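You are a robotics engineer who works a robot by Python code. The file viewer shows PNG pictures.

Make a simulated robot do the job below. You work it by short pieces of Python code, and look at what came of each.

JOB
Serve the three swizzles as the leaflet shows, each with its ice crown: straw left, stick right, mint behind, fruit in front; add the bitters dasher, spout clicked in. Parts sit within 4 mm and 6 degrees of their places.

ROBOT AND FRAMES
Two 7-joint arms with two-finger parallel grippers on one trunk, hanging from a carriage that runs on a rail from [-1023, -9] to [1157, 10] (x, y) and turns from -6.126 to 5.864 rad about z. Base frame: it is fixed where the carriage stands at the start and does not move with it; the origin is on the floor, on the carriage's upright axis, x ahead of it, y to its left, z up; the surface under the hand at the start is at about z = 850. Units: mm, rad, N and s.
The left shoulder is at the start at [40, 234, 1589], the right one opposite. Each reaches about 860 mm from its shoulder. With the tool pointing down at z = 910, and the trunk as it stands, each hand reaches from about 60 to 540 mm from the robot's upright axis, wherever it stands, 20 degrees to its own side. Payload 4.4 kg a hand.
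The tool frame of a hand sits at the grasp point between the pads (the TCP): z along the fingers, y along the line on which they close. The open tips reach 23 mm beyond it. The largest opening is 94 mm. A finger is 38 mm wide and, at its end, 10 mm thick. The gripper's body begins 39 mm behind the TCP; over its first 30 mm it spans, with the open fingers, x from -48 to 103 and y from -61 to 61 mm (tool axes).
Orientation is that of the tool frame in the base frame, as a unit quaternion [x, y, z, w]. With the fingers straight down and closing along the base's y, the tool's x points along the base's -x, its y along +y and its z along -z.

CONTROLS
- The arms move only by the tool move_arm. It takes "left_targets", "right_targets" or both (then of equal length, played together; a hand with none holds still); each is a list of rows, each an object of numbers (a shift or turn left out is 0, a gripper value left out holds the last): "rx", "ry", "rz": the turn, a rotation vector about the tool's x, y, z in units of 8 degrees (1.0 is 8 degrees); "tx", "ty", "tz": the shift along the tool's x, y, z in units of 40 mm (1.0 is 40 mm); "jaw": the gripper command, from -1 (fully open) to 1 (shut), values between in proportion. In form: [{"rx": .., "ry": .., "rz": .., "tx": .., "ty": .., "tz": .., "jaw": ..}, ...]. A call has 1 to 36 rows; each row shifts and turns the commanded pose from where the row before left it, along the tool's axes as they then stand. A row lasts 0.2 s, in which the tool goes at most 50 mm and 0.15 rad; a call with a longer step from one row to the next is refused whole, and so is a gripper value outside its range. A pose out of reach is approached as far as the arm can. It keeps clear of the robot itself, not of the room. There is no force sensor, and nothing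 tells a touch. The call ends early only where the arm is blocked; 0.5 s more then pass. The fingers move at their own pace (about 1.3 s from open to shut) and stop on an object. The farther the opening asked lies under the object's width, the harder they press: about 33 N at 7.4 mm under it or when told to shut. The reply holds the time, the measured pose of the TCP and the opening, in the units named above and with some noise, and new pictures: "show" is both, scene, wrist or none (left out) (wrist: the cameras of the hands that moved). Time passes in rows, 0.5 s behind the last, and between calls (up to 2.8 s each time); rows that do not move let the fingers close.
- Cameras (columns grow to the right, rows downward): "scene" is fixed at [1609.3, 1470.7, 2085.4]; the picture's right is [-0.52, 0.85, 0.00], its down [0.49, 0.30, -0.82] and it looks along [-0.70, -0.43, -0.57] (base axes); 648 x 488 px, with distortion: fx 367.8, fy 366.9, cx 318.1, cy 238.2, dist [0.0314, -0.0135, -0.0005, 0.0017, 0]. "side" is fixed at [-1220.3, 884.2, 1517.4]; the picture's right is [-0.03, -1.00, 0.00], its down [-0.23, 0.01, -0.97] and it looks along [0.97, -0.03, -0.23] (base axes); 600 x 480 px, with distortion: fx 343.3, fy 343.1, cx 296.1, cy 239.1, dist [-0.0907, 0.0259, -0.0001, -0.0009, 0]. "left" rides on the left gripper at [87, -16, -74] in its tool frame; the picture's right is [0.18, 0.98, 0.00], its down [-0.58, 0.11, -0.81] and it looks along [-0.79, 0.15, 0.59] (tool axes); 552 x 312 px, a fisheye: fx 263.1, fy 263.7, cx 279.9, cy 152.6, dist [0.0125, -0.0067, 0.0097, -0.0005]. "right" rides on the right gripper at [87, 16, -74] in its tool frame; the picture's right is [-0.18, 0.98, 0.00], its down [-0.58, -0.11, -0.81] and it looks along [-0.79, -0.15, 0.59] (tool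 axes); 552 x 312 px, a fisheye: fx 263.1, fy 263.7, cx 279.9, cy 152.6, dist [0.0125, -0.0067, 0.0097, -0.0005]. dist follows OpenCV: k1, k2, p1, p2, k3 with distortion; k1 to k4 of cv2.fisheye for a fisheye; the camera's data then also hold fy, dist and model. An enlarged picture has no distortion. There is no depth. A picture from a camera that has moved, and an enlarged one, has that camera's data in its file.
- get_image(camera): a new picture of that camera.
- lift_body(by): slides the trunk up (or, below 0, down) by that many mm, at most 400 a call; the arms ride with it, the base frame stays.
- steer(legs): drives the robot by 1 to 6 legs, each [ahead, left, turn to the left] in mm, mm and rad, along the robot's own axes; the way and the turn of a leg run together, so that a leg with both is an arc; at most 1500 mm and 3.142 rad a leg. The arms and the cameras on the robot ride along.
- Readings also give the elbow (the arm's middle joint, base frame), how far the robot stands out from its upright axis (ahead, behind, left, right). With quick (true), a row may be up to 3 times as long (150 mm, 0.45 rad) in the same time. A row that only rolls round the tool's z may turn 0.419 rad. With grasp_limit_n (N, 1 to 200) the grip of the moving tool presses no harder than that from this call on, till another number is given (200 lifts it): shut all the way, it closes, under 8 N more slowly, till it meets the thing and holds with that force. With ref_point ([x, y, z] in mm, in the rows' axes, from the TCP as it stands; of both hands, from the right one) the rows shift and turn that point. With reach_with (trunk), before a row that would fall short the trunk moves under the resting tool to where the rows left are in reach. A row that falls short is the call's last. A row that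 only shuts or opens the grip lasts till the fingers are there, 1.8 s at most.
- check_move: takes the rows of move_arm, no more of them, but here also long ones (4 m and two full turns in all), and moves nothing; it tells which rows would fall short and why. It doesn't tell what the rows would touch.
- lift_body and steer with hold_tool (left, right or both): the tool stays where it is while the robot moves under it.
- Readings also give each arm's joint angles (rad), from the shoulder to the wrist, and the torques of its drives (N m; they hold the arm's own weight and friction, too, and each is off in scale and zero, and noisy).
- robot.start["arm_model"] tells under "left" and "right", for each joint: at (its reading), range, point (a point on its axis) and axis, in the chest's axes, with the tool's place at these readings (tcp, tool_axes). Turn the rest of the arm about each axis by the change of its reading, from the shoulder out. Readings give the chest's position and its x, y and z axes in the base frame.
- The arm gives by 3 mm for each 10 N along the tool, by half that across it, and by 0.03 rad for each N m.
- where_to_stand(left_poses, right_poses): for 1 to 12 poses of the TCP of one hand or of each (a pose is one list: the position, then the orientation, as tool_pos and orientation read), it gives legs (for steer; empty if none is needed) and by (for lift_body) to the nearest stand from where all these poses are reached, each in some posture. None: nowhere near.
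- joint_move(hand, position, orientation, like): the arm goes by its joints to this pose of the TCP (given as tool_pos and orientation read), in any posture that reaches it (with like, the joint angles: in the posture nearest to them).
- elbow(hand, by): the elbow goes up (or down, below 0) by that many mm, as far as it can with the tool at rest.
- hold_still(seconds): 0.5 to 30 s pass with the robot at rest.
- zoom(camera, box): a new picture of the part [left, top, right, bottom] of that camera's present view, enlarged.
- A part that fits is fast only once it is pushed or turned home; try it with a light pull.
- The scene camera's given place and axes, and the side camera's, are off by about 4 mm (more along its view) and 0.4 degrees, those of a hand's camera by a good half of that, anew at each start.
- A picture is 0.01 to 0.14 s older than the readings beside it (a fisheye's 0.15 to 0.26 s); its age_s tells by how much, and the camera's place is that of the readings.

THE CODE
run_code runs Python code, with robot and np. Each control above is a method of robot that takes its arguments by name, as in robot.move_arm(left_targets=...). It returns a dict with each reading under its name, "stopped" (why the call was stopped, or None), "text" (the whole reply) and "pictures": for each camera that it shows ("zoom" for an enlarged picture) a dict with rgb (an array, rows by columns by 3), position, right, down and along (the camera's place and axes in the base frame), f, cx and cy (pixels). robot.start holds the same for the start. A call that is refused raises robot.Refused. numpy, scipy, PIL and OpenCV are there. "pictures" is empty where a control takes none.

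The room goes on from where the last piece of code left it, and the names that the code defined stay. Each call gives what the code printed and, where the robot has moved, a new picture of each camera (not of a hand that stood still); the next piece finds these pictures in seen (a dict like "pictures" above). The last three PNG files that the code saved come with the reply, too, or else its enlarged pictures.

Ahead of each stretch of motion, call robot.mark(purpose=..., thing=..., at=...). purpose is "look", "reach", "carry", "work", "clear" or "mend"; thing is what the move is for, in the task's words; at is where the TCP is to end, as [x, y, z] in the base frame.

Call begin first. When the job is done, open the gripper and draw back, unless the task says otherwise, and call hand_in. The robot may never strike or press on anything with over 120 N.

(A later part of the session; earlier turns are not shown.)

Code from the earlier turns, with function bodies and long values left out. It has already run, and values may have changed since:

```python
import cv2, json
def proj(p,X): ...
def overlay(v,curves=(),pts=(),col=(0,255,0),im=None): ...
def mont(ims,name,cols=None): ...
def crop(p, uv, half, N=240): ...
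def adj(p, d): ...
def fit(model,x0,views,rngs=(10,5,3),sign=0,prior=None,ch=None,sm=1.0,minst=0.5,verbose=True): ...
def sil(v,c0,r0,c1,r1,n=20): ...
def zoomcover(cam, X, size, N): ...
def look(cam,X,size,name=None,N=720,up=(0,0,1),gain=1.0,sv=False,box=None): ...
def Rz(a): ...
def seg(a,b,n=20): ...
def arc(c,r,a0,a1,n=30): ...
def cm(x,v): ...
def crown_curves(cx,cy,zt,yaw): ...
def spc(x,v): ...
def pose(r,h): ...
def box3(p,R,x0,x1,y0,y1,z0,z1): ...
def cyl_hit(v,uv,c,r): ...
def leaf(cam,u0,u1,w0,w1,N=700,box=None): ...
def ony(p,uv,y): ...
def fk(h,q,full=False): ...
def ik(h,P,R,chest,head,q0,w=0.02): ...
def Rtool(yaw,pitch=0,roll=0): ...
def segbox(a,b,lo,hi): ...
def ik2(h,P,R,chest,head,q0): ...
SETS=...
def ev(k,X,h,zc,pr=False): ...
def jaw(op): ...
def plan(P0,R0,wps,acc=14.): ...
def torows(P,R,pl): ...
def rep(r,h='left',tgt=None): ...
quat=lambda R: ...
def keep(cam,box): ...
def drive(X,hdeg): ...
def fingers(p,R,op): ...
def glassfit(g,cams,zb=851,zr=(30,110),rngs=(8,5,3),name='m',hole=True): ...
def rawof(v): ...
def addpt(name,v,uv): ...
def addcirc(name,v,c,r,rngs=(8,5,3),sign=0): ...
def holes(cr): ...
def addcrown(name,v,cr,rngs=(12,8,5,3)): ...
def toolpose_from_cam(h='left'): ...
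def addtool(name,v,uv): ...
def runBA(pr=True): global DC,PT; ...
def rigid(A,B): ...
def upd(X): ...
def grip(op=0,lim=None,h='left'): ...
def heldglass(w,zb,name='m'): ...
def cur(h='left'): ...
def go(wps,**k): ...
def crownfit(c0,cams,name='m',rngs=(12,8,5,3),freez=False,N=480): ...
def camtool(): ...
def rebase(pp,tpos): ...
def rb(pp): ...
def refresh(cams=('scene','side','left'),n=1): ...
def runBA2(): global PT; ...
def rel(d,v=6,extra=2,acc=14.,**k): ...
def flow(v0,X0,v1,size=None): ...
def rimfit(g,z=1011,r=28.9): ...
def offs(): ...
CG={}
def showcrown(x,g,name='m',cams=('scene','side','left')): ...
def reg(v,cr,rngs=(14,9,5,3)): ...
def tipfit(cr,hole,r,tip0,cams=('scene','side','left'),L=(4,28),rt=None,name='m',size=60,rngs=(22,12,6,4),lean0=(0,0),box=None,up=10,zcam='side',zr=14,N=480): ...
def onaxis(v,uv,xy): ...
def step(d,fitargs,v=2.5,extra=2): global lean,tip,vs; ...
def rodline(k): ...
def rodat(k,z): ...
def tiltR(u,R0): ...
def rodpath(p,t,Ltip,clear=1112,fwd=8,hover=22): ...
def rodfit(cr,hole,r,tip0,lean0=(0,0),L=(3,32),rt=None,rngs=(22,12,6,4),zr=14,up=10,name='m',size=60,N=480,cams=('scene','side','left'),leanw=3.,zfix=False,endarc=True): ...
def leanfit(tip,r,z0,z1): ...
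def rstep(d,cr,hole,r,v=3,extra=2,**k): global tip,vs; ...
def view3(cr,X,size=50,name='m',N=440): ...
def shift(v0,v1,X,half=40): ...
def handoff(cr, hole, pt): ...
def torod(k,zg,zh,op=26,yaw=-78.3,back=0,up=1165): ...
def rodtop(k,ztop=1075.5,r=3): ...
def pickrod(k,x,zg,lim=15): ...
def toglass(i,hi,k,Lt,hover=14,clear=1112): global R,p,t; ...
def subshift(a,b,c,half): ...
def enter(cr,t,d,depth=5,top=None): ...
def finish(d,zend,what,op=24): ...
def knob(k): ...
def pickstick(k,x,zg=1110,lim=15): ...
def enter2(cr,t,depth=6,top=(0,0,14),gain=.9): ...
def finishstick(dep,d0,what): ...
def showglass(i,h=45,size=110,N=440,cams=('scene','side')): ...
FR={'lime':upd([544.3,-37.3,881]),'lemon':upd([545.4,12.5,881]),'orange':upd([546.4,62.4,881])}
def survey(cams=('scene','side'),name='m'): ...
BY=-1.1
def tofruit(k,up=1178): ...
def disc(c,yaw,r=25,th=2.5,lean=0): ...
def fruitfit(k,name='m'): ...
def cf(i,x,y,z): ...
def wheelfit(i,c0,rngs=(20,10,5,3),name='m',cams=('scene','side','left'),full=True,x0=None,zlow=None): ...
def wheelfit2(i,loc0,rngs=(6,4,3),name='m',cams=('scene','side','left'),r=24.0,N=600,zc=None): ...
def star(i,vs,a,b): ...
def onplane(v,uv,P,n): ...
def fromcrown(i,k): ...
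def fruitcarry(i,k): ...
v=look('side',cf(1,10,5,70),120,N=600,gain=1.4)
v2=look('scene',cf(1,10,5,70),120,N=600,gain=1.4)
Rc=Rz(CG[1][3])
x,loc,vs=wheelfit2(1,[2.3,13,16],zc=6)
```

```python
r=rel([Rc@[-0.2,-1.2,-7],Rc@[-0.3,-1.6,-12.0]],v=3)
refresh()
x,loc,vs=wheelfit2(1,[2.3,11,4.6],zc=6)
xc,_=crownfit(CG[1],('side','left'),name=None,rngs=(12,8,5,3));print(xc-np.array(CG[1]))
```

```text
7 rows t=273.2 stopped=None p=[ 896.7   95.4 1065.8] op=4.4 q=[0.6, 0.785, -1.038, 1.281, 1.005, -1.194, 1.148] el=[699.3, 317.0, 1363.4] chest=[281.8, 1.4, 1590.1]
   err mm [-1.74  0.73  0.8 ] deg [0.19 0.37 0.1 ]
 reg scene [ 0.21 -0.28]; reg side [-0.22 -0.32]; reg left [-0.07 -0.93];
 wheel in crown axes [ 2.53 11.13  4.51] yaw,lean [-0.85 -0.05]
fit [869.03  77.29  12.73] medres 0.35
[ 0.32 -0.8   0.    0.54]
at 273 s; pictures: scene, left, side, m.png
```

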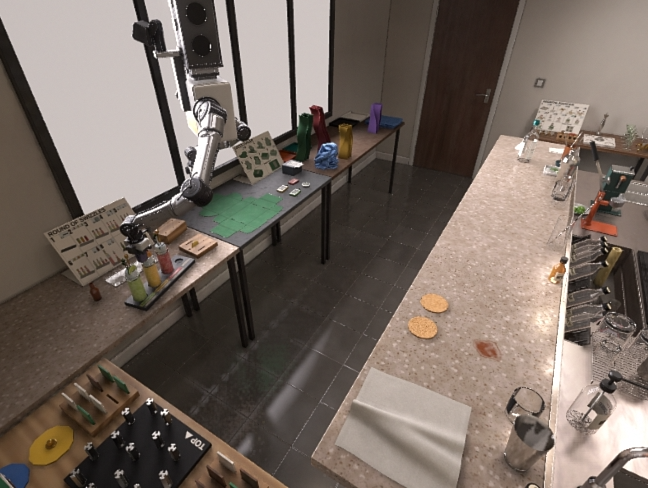

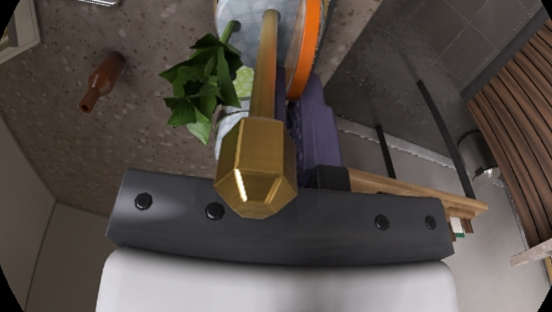

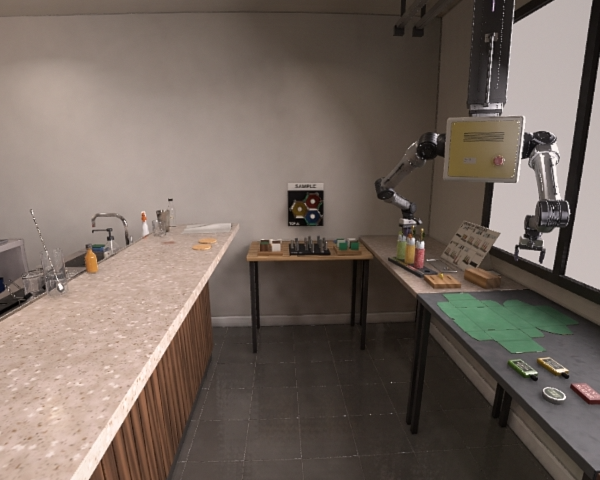

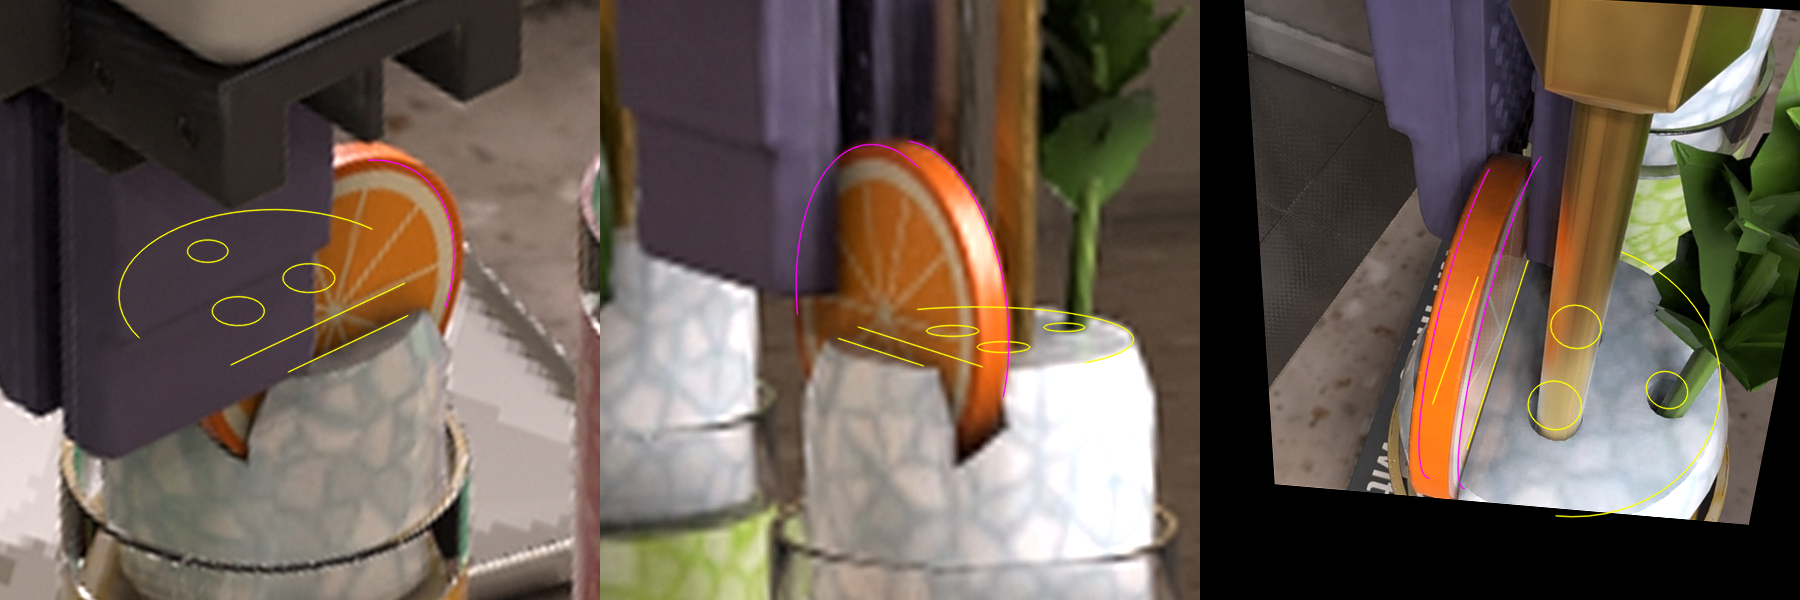

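```python
old=[v['rgb'].copy() for v in vs]
r=rel([Rc@[1.7,-0.2,-0.8]],v=2)
refresh()
x,loc,vs=wheelfit2(1,[2.3,11,4.6],zc=6)
xc,_=crownfit(CG[1],('side','left'),name=None,rngs=(12,8,5,3));print(xc-np.array(CG[1]))
mont([old[0],old[1],vs[0]['rgb'],vs[1]['rgb']],'m',2)
```

```text
3 rows t=273.9 stopped=None p=[ 899.9   94.3 1065.9] op=4.4 q=[0.604, 0.78, -1.038, 1.272, 1.007, -1.194, 1.143] el=[700.8, 315.5, 1365.6] chest=[281.8, 1.4, 1590.1]
   err mm [ 1.5  -1.26  0.9 ] deg [0.19 0.37 0.1 ]
 reg scene [-0.65 -1.07]; reg side [ 1.28 -0.72]; reg left [0.03 0.54];
 wheel in crown axes [ 3.01 10.33  3.94] yaw,lean [-1.73  0.09]
fit [867.42  79.09  18.46] medres 0.42
[-1.29  1.    0.    6.27]
at 274 s; pictures: scene, side, m.png
```

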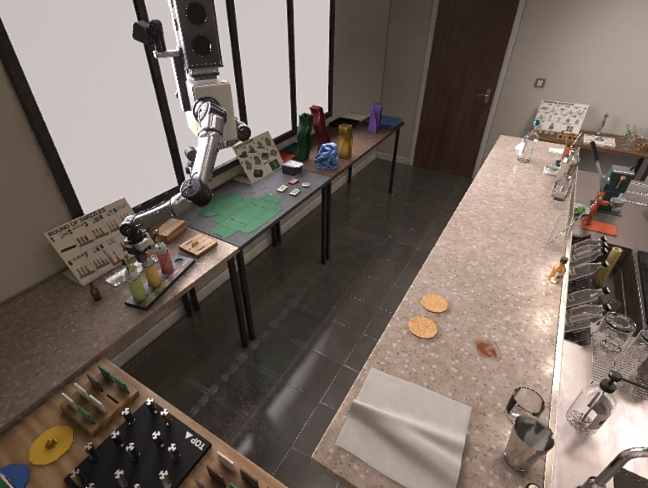

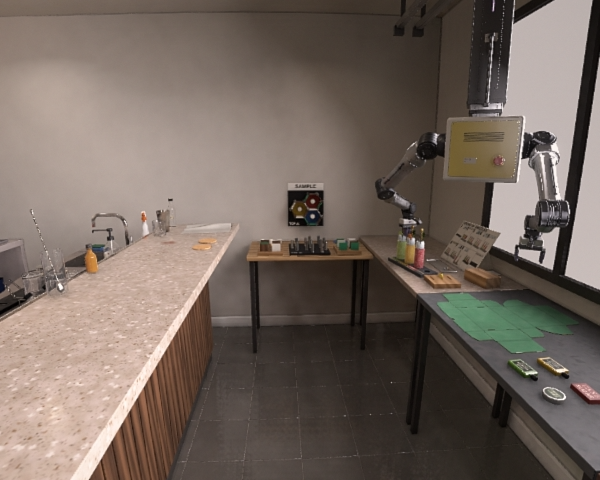

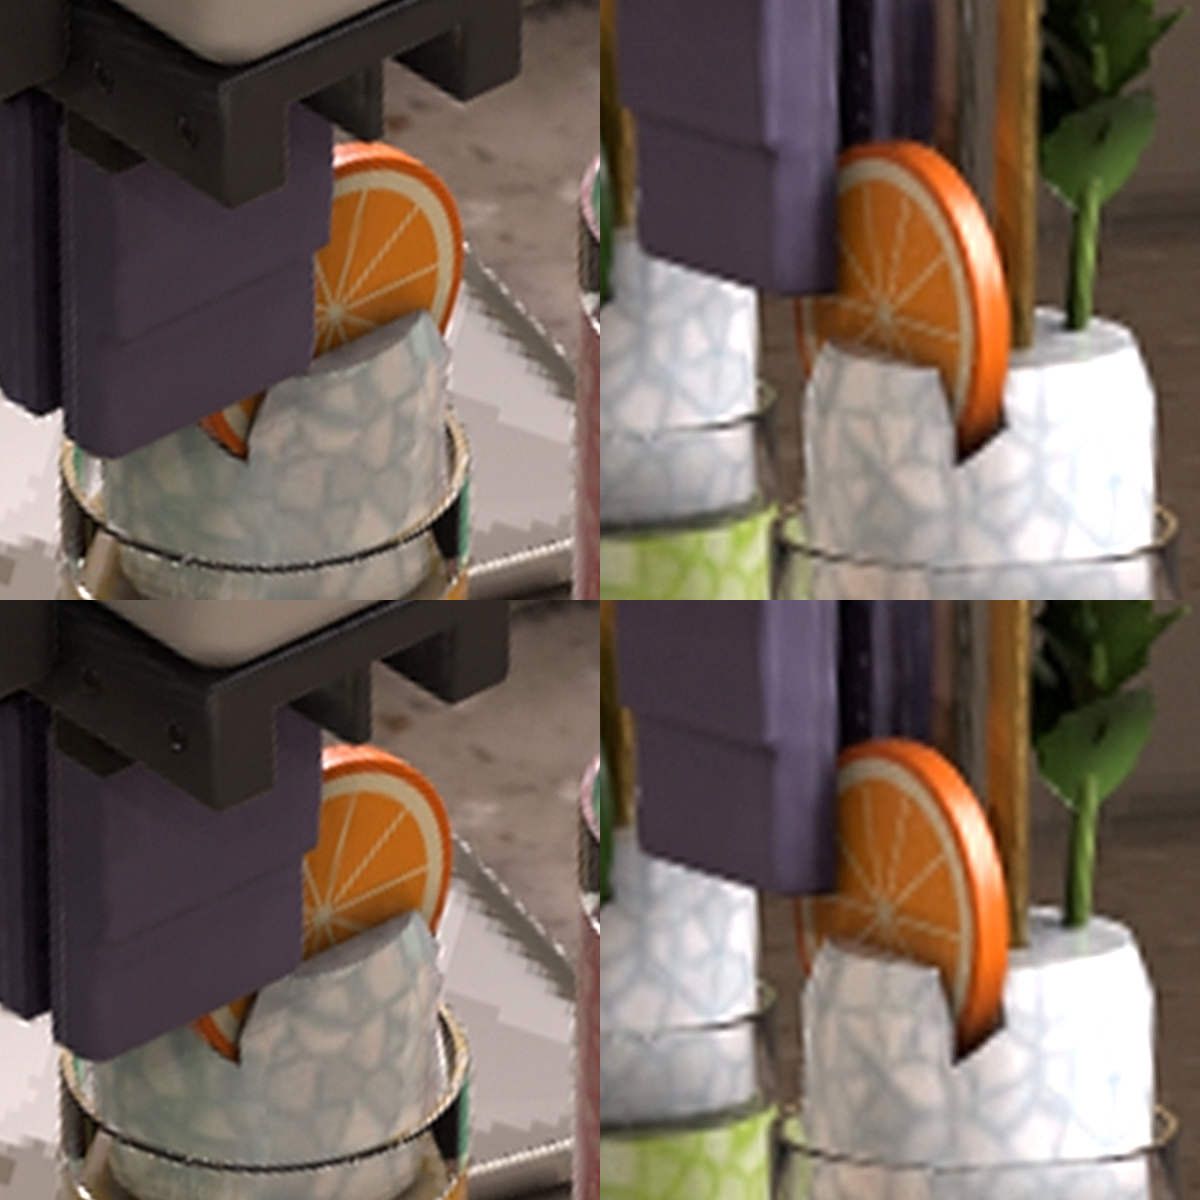

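```python
CG[1]=np.array(CG[1])+np.array([1.8,-0.7,0,0])
p,R=cur()
robot.mark(purpose='clear',thing='orange wheel',at=cf(1,36,16,74).tolist())
r=grip(13)
refresh()
x,loc,vs=wheelfit2(1,[0,13,3.5],zc=6)
```

```text
t=274.7 stopped=None p=[ 899.9   94.4 1065.9] op=13.1 q=[0.604, 0.782, -1.038, 1.272, 1.007, -1.194, 1.143] el=[700.8, 315.5, 1365.6] chest=[281.8, 1.4, 1590.0]
 reg scene [-0.15  0.12]; reg side [-0.22  0.05]; reg left [-0.17 -1.32];
 wheel in crown axes [-0.2  12.23  3.26] yaw,lean [ 0.28 -0.4 ]
at 275 s; pictures: scene, left, side, m.png
```

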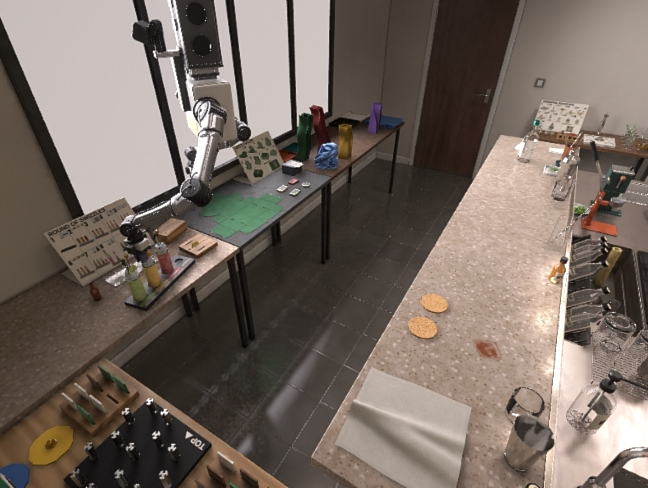

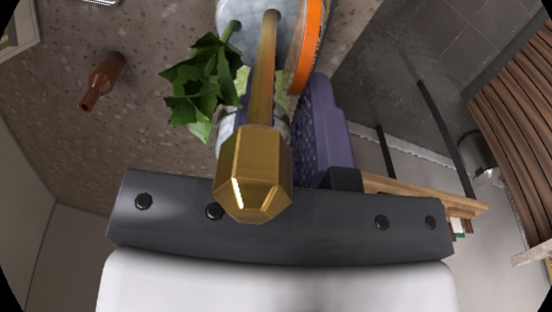

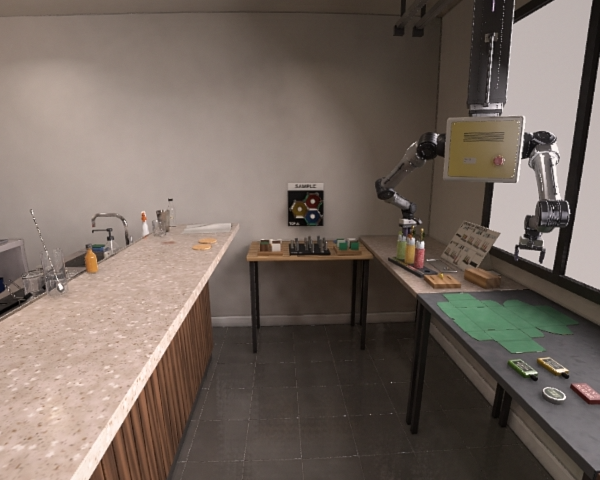

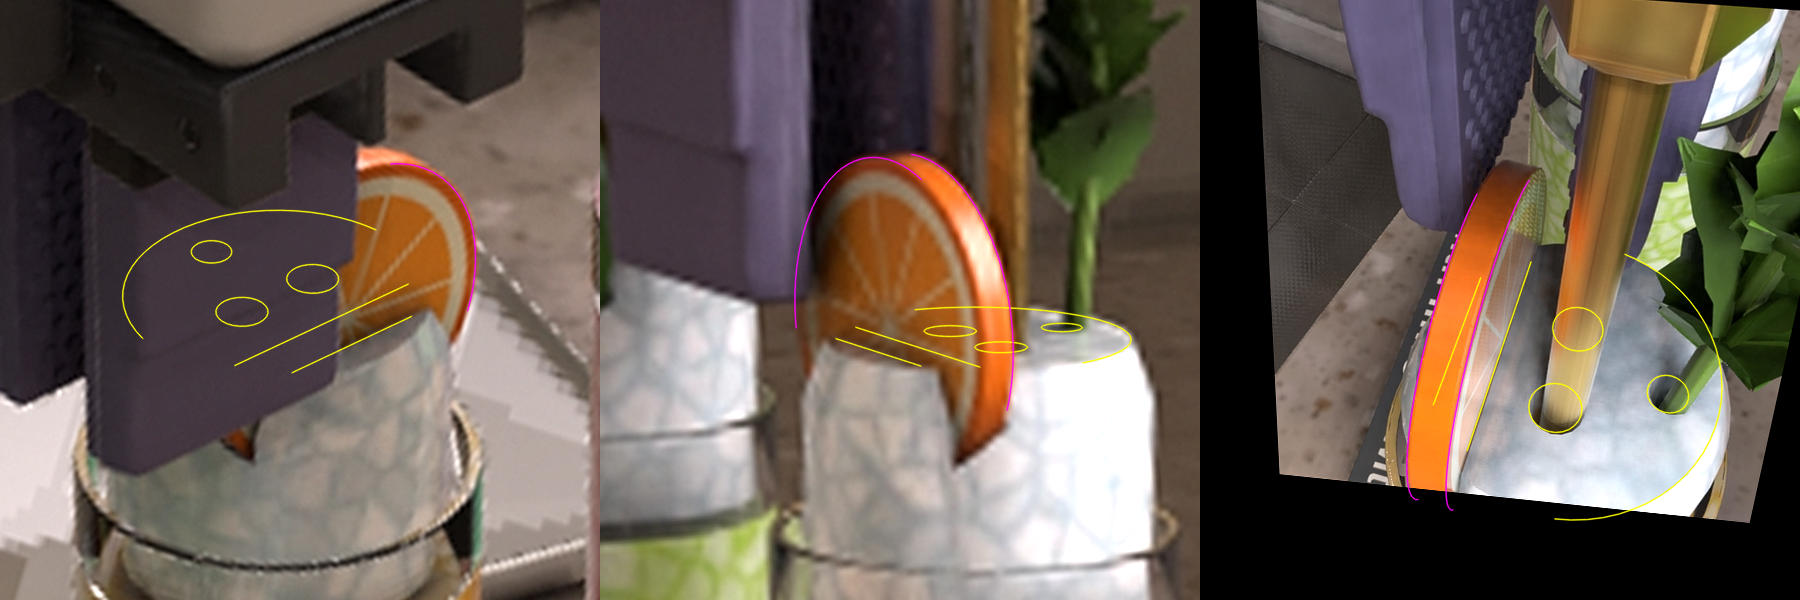

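```python
v=look('scene',[560,60,880],200,N=500,gain=1.2);im0=overlay(v,[disc(FR['lemon'],BY,r=24)(1,0,180)])
# make sure the lemon is still there before moving
px=v['rgb'][tuple(np.round(proj(v,FR['lemon']+[0,2.5,12])[0][::-1]).astype(int))];print(px)
assert px[2]<0.6*px[1]
g=fromcrown(1,'lemon')
x,im=fruitfit('lemon');print(x)
mont([im,cv2.resize(im0,(560,560))],'m')
```

```text
[182 139  55]
5 rows t=276.2 stopped=None p=[ 902.7  100.5 1110.5] op=13.1 q=[0.623, 0.855, -1.009, 1.398, 1.035, -1.276, 1.175] el=[703.7, 337.7, 1384.4] chest=[281.7, 1.4, 1590.0]
   err mm [ 0.38 -0.13 -1.07] deg [0.19 0.37 0.1 ]
18 rows t=279.8 stopped=None p=[579.5  11.6 944.5] op=22.3 q=[0.253, 0.56, -1.318, 1.592, 0.428, -1.143, 1.646] el=[595.1, 295.4, 1271.4] chest=[281.8, 1.4, 1589.8]
   err mm [-0.22  0.44  1.43] deg [0.12 0.23 0.18]
fit [ 0.49 -0.13  0.21  0.1 ] medres 0.32
[ 0.49 -0.13  0.21  0.1 ]
at 280 s; pictures: scene, left, side, m.png
```

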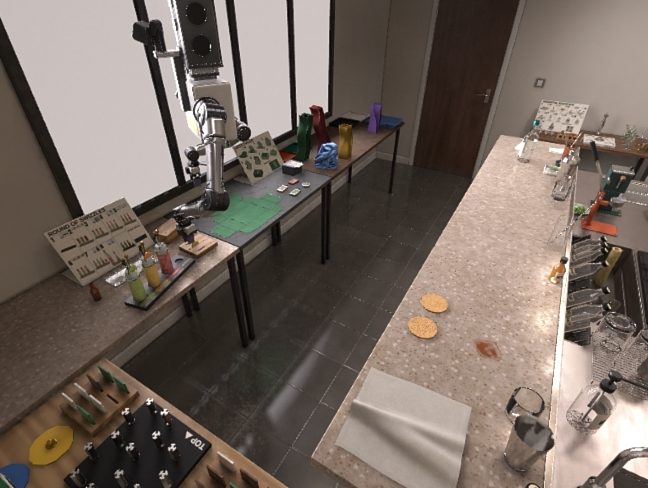

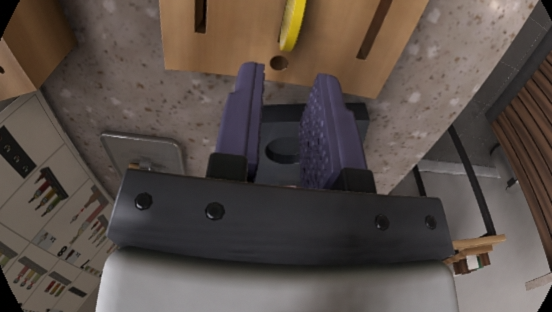

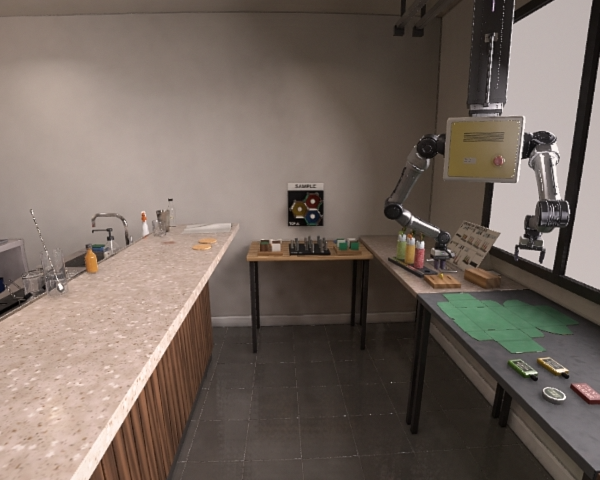

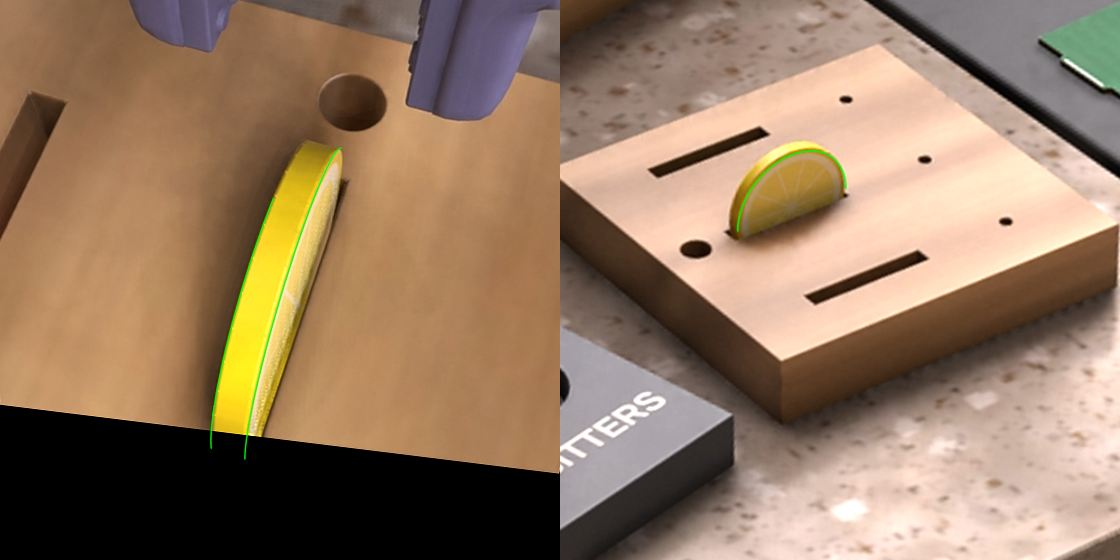

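```python
r=go([dict(p=g+[0.5,-0.1,20],v=12,b=5),dict(p=g+[0.5,-0.1,0],v=8)],extra=1)
r=grip(0,lim=15)
refresh()
survey(name='s')
ims=[look(c,FR['lemon']+[10,0,15],90,N=560,gain=1.2)['rgb'] for c in ('scene','side','left')]
mont(ims,'m')
```

```text
6 rows t=281.3 stopped=None p=[578.8   9.8 904.6] op=22.3 q=[0.239, 0.492, -1.316, 1.421, 0.417, -1.042, 1.604] el=[579.7, 275.7, 1261.7] chest=[281.8, 1.4, 1589.8]
   err mm [-1.42 -1.26 -0.47] deg [0.23 0.23 0.18]
t=282.6 stopped=None p=[578.8   9.9 904.5] op=4.5 q=[0.239, 0.492, -1.316, 1.421, 0.417, -1.042, 1.604] el=[579.7, 275.7, 1261.7] chest=[281.8, 1.4, 1589.8]
fit [ 969.08  100.22 1037.85   13.25] medres 0.41
0 glass-well [0.58 2.07] crown-well [-0.32  1.19] crown-glass [-0.9  -0.87] z 1037.9 yaw 0.5
fit [ 869.89   77.63 1037.74   12.52] medres 0.34
1 glass-well [-1.59  0.65] crown-well [-1.85  0.77] crown-glass [-0.26  0.12] z 1037.7 yaw -0.2
fit [ 773.73   53.71 1037.41   11.92] medres 0.27
2 glass-well [-0.85 -1.  ] crown-well [-0.37 -1.03] crown-glass [ 0.48 -0.03] z 1037.4 yaw -0.8
at 283 s; pictures: scene, left, side, m.png
```

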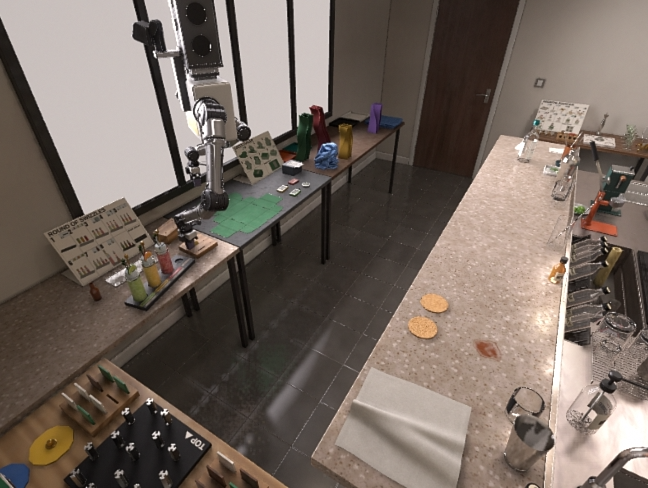

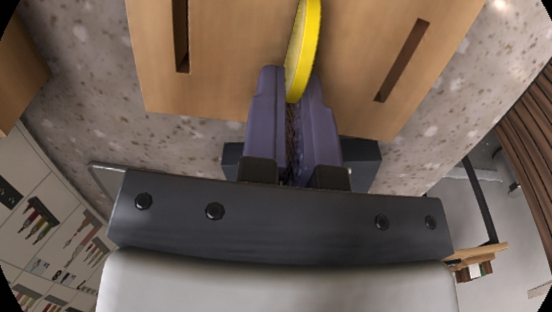

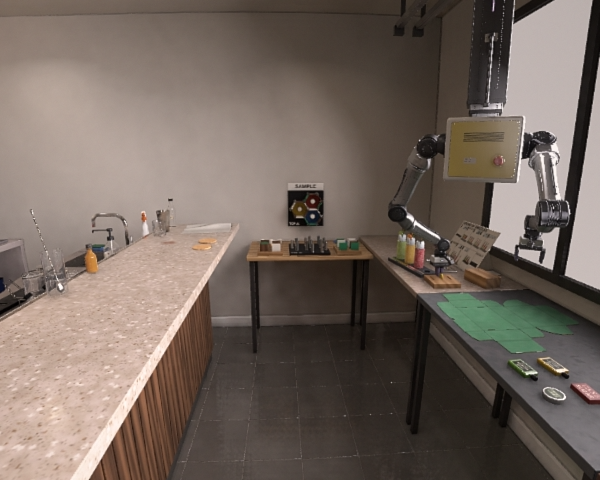

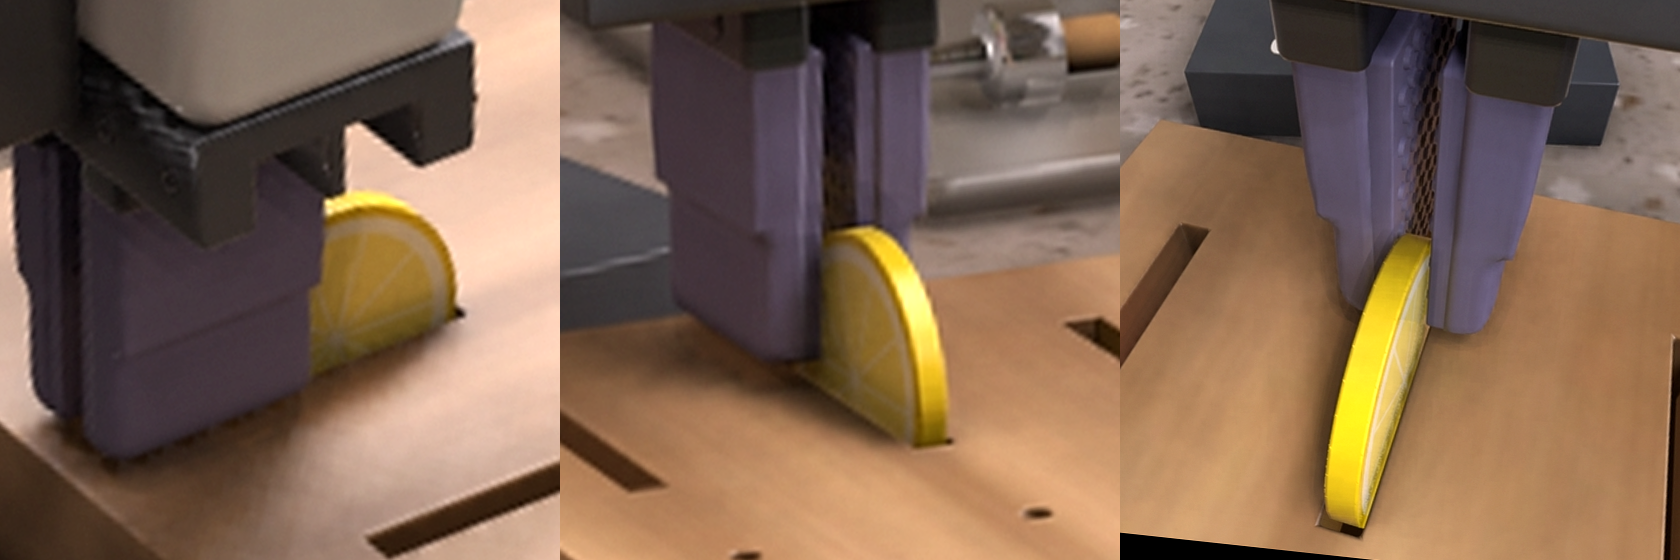

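```python
CG[1]=np.array([869.9,77.6,1037.7,12.5]);CG[0]=np.array([969.1,100.0,1037.7,13.0])
r=fruitcarry(2,'lemon')
p,R=cur();l0=Rz(-CG[2][3])@(p+R@[30.8,0,23.5]-CG[2][:3]);print(l0)
x,loc,vs=wheelfit2(2,l0,rngs=(14,8,4,3))
```

```text
19 rows t=286.5 stopped=None p=[ 804.4   74.2 1093.5] op=4.4 q=[0.499, 0.88, -1.059, 1.682, 0.904, -1.278, 1.449] el=[680.2, 356.8, 1368.8] chest=[281.8, 1.4, 1590.4]
   err mm [ 0.65  0.41 -0.9 ] deg [0.08 0.35 0.41]
[ 3.29 13.61 32.78]
 reg scene [0.03 0.05]; reg side [-0.42  0.03]; reg left [ 0.34 -0.59];
 wheel in crown axes [ 3.1  14.56 33.28] yaw,lean [ 0.4  -0.76]
at 287 s; pictures: scene, left, side, m.png
```

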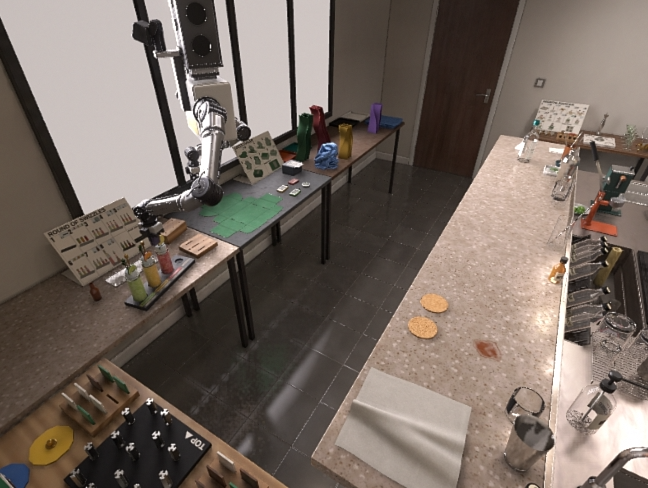

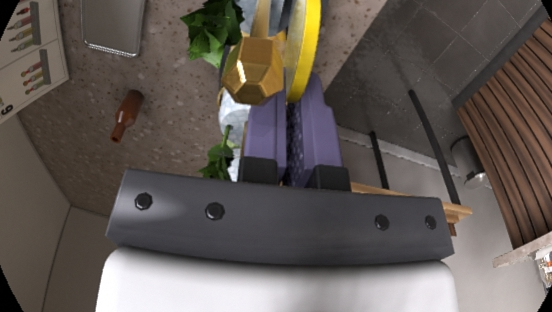

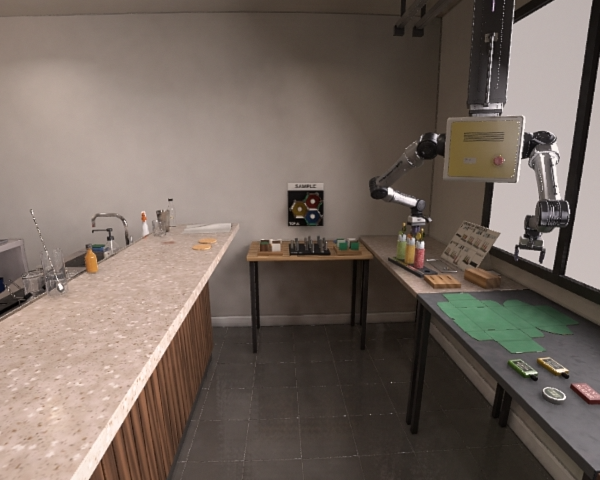

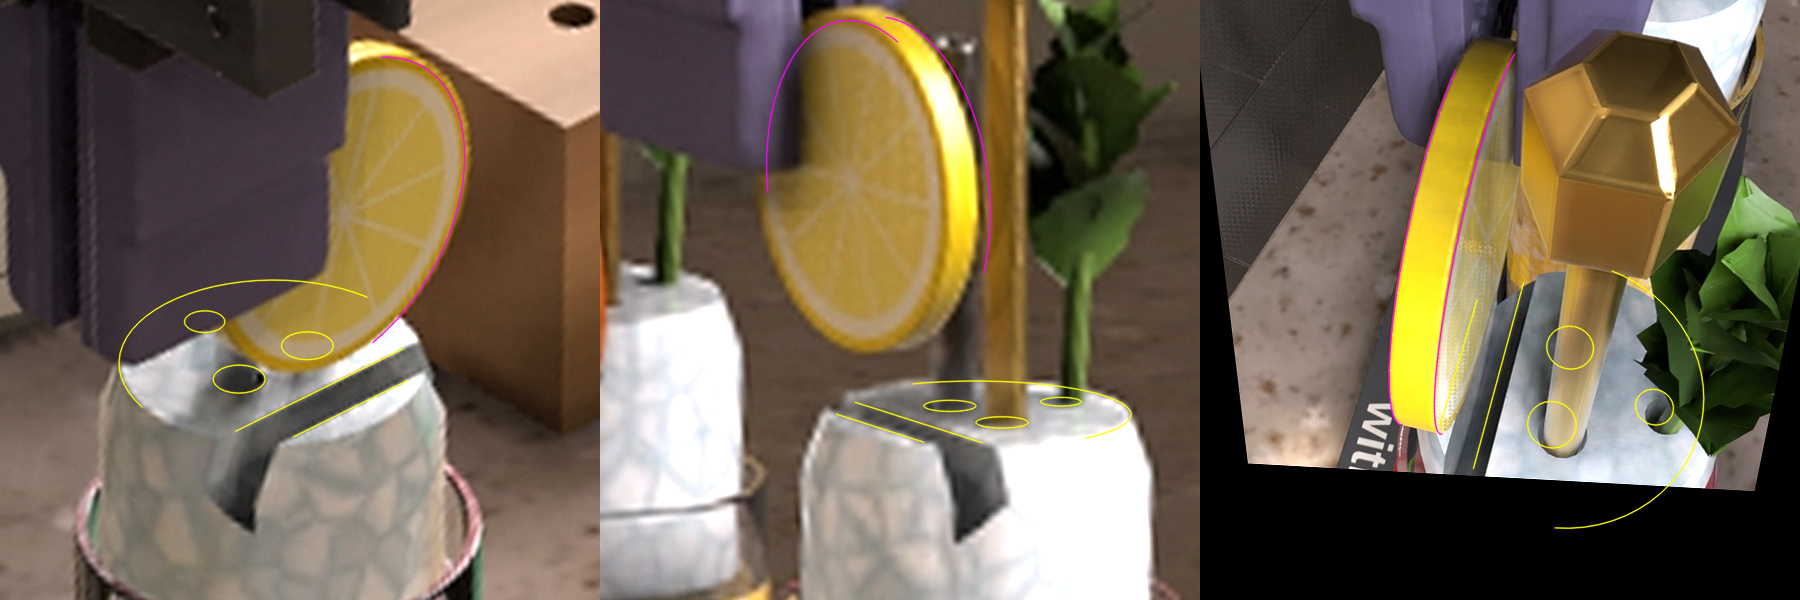

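```python
l=star(2,vs,(343,214),(252,182))
x,loc,vs=wheelfit2(2,l,rngs=(4,3),cams=('scene','side'))
```

```text
star centre [ 3.55 15.97 34.68] [0.03 0.03]
 reg scene [0.16 0.05]; reg side [ 0.37 -0.08];
 wheel in crown axes [ 3.44 16.02 34.76] yaw,lean [0.08 0.28]
at 287 s; pictures: m.png
```

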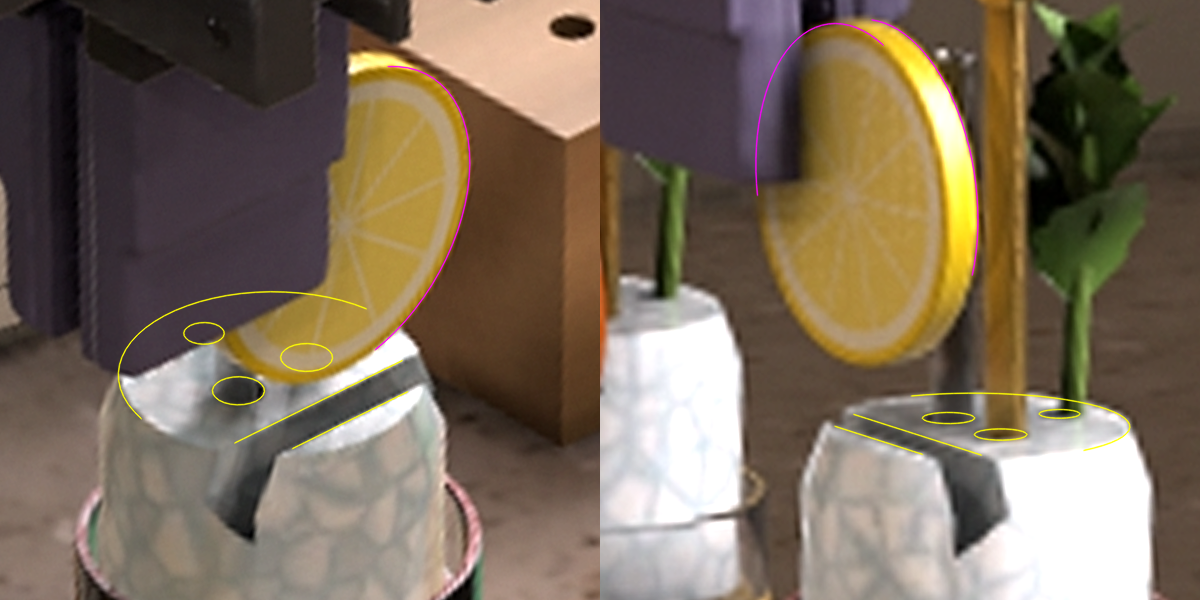

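```python
Rc=Rz(CG[2][3])
r=rel([Rc@[-2.3,-2.5,-4],Rc@[-2.3,-2.5,-7.3]],v=4)
refresh()
x,loc,vs=wheelfit2(2,[1.1,13.2,27.3],cams=('scene','side'))
```

```text
5 rows t=287.6 stopped=None p=[ 802.4   71.8 1087.1] op=4.4 q=[0.494, 0.864, -1.063, 1.665, 0.892, -1.269, 1.449] el=[684.9, 351.4, 1364.4] chest=[281.8, 1.4, 1590.4]
   err mm [-0.26  0.52  0.9 ] deg [0. 0. 0.]
 reg scene [-0.    0.05]; reg side [-0.1  -0.03];
 wheel in crown axes [ 1.3  13.37 27.36] yaw,lean [0.58 0.23]
at 288 s; pictures: scene, left, side, m.png
```

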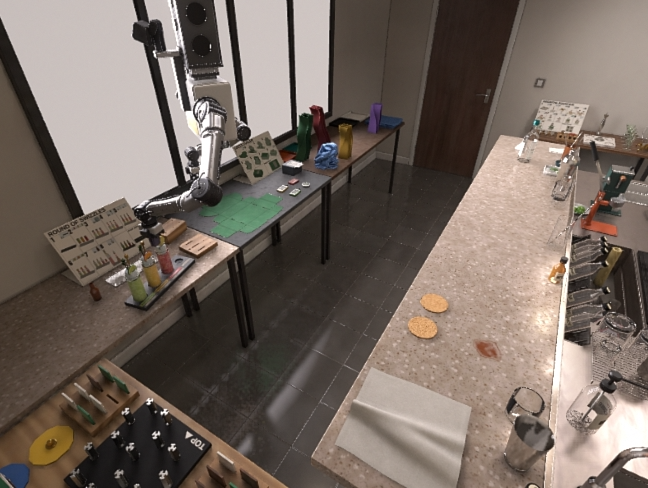

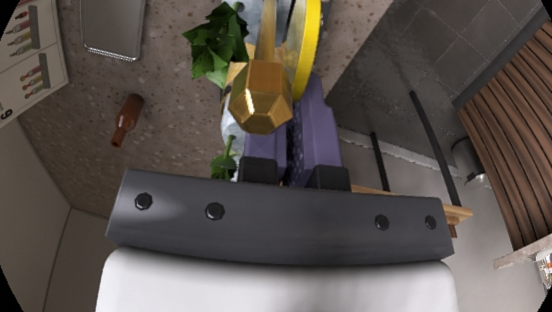

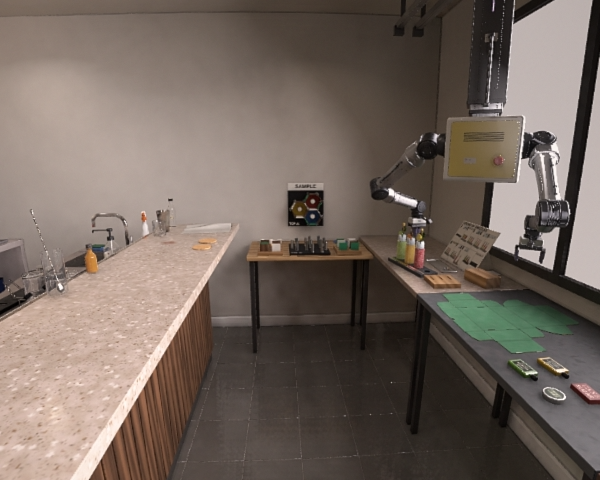

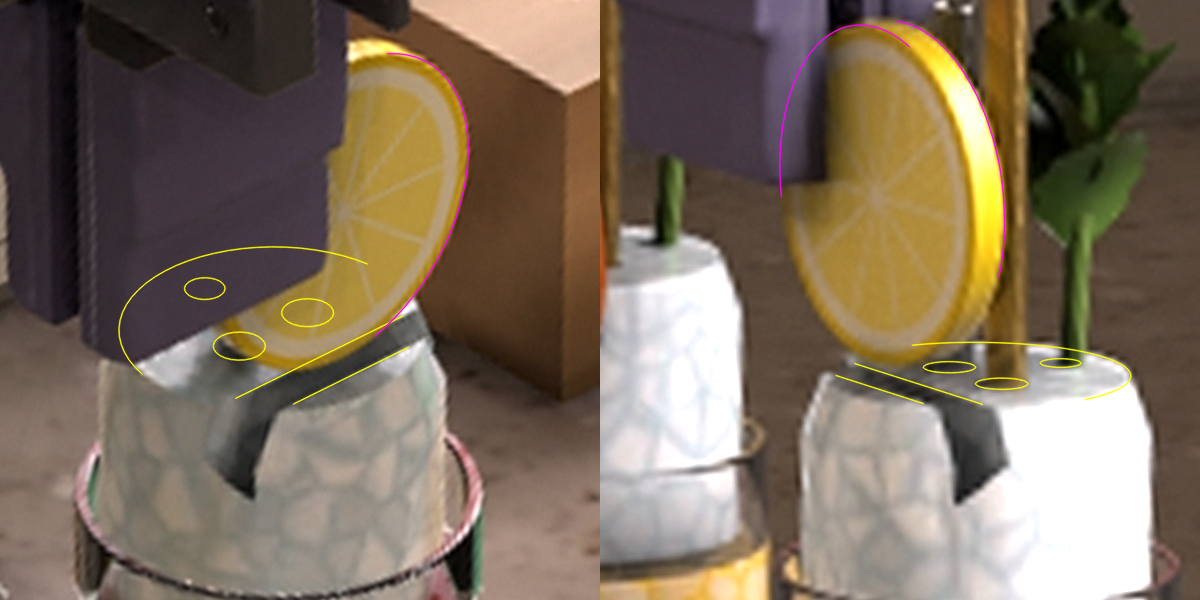

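```python
r=rel([Rc@[-0.3,-0.4,-2],Rc@[-0.3,-0.4,-22]],v=4)
refresh()
x,loc,vs=wheelfit2(2,[1,13,5.3],cams=('scene','side'),zc=6)
```

```text
8 rows t=289.3 stopped=None p=[ 801.8   70.5 1065.3] op=4.4 q=[0.482, 0.829, -1.072, 1.602, 0.873, -1.232, 1.429] el=[679.2, 343.4, 1352.0] chest=[281.8, 1.4, 1590.4]
   err mm [-0.39 -0.85  0.2 ] deg [0. 0. 0.]
 reg scene [-0.5  -0.48]; reg side [-0.95 -0.59];
 wheel in crown axes [ 1.4  11.86  5.88] yaw,lean [0.08 0.3 ]
at 289 s; pictures: scene, left, side, m.png
```

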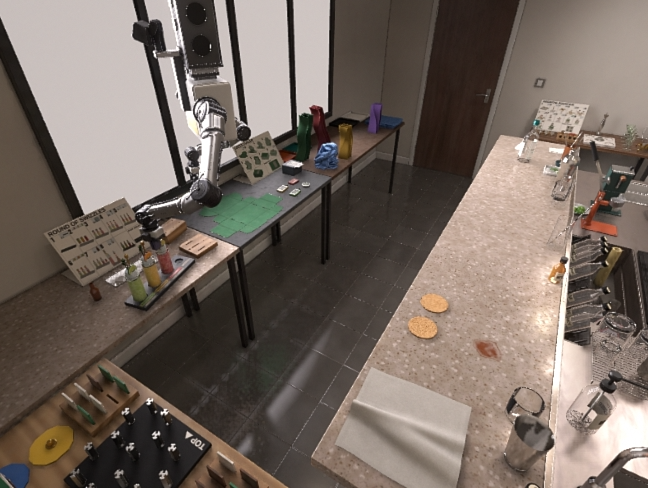

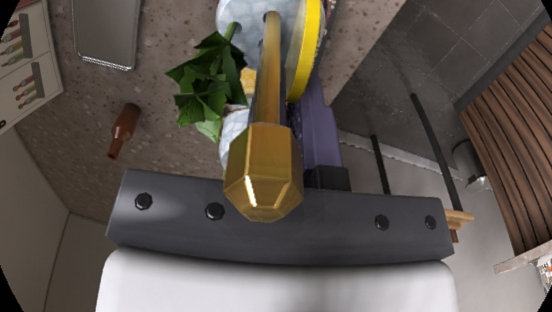

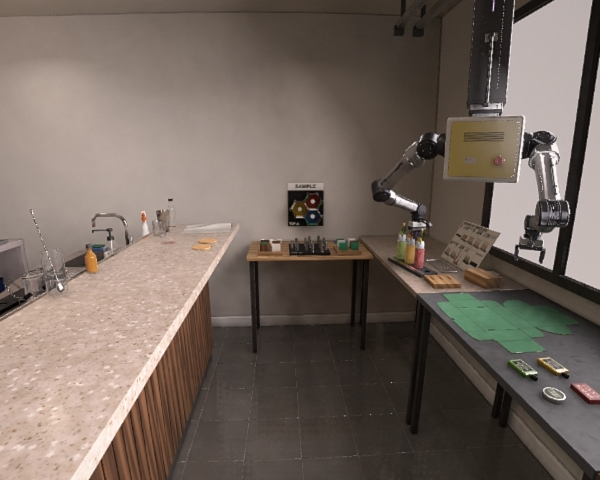

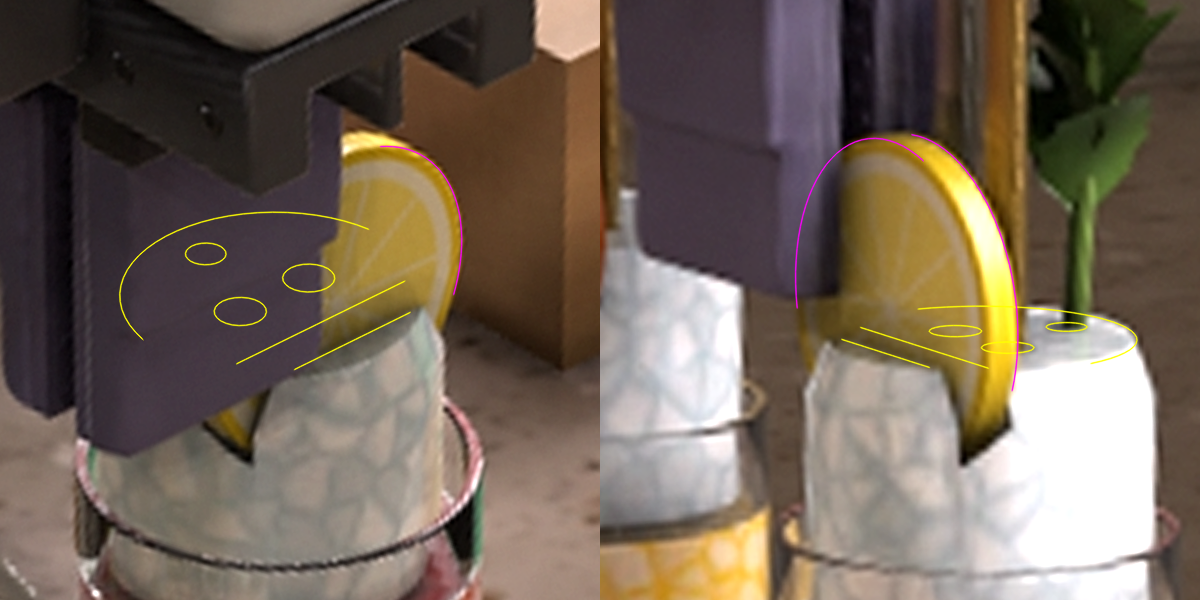

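```python
robot.mark(purpose='clear',thing='lemon wheel',at=cf(2,36,16,110).tolist())
r=grip(13)
refresh()
x,loc,vs=wheelfit2(2,[0.5,12.5,3.5],cams=('scene','side'),zc=6)
print(SETS if len(str(SETS))<3000 else list(SETS))
```

```text
t=290.3 stopped=None p=[ 803.2   71.9 1066. ] op=13.0 q=[0.48, 0.831, -1.07, 1.602, 0.873, -1.232, 1.428] el=[676.2, 344.4, 1355.5] chest=[281.8, 1.4, 1590.4]
 reg scene [-0.06 -0.48]; reg side [-0.77  0.23];
 wheel in crown axes [-0.25 12.71  3.52] yaw,lean [ 0.33 -0.04]
{'A': [('red', [1164, 124, 995], -77.25), ('yellow', [1145, -96, 995], -77.25), ('yellowup', [1145, -96, 1110], -77.25), ('w1', [967, 99, 1003], -77.25), ('w3', [772, 55, 1003], -77.25), ('w3up', [772, 55, 1040], -77.25)], 'B': [('c1', [926, -128, 897], -91), ('c3', [659, -95, 893], 38), ('g1', [967, 99, 1070], -77.25), ('g3', [772, 55, 1070], -77.25)], 'C': [('ma', [482, -36, 935], -91), ('mc', [484, 63, 935], -91), ('m1', [970, 85, 1090], -77.25), ('st3', [463, -250, 1096], -77.25), ('st3up', [463, -250, 1170], -77.25), ('g1hi', [964, 113, 1310], -77.25), ('g1lo', [964, 113, 1090], -77.25), ('g3hi', [772, 70, 1310], -77.25), ('fr', [575, 63, 903], 0), ('fr1', [994, 119, 1065], 12.75), ('c3', [662, -95, 894], 38), ('g3', [773, 54, 1038], -77.25), ('fr3', [800, 74, 1065], 12.75), ('s1', [577, -175, 1075], -78), ('k1', [582, -225, 1096], -78)]}
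at 290 s; pictures: scene, left, side, m.png
```

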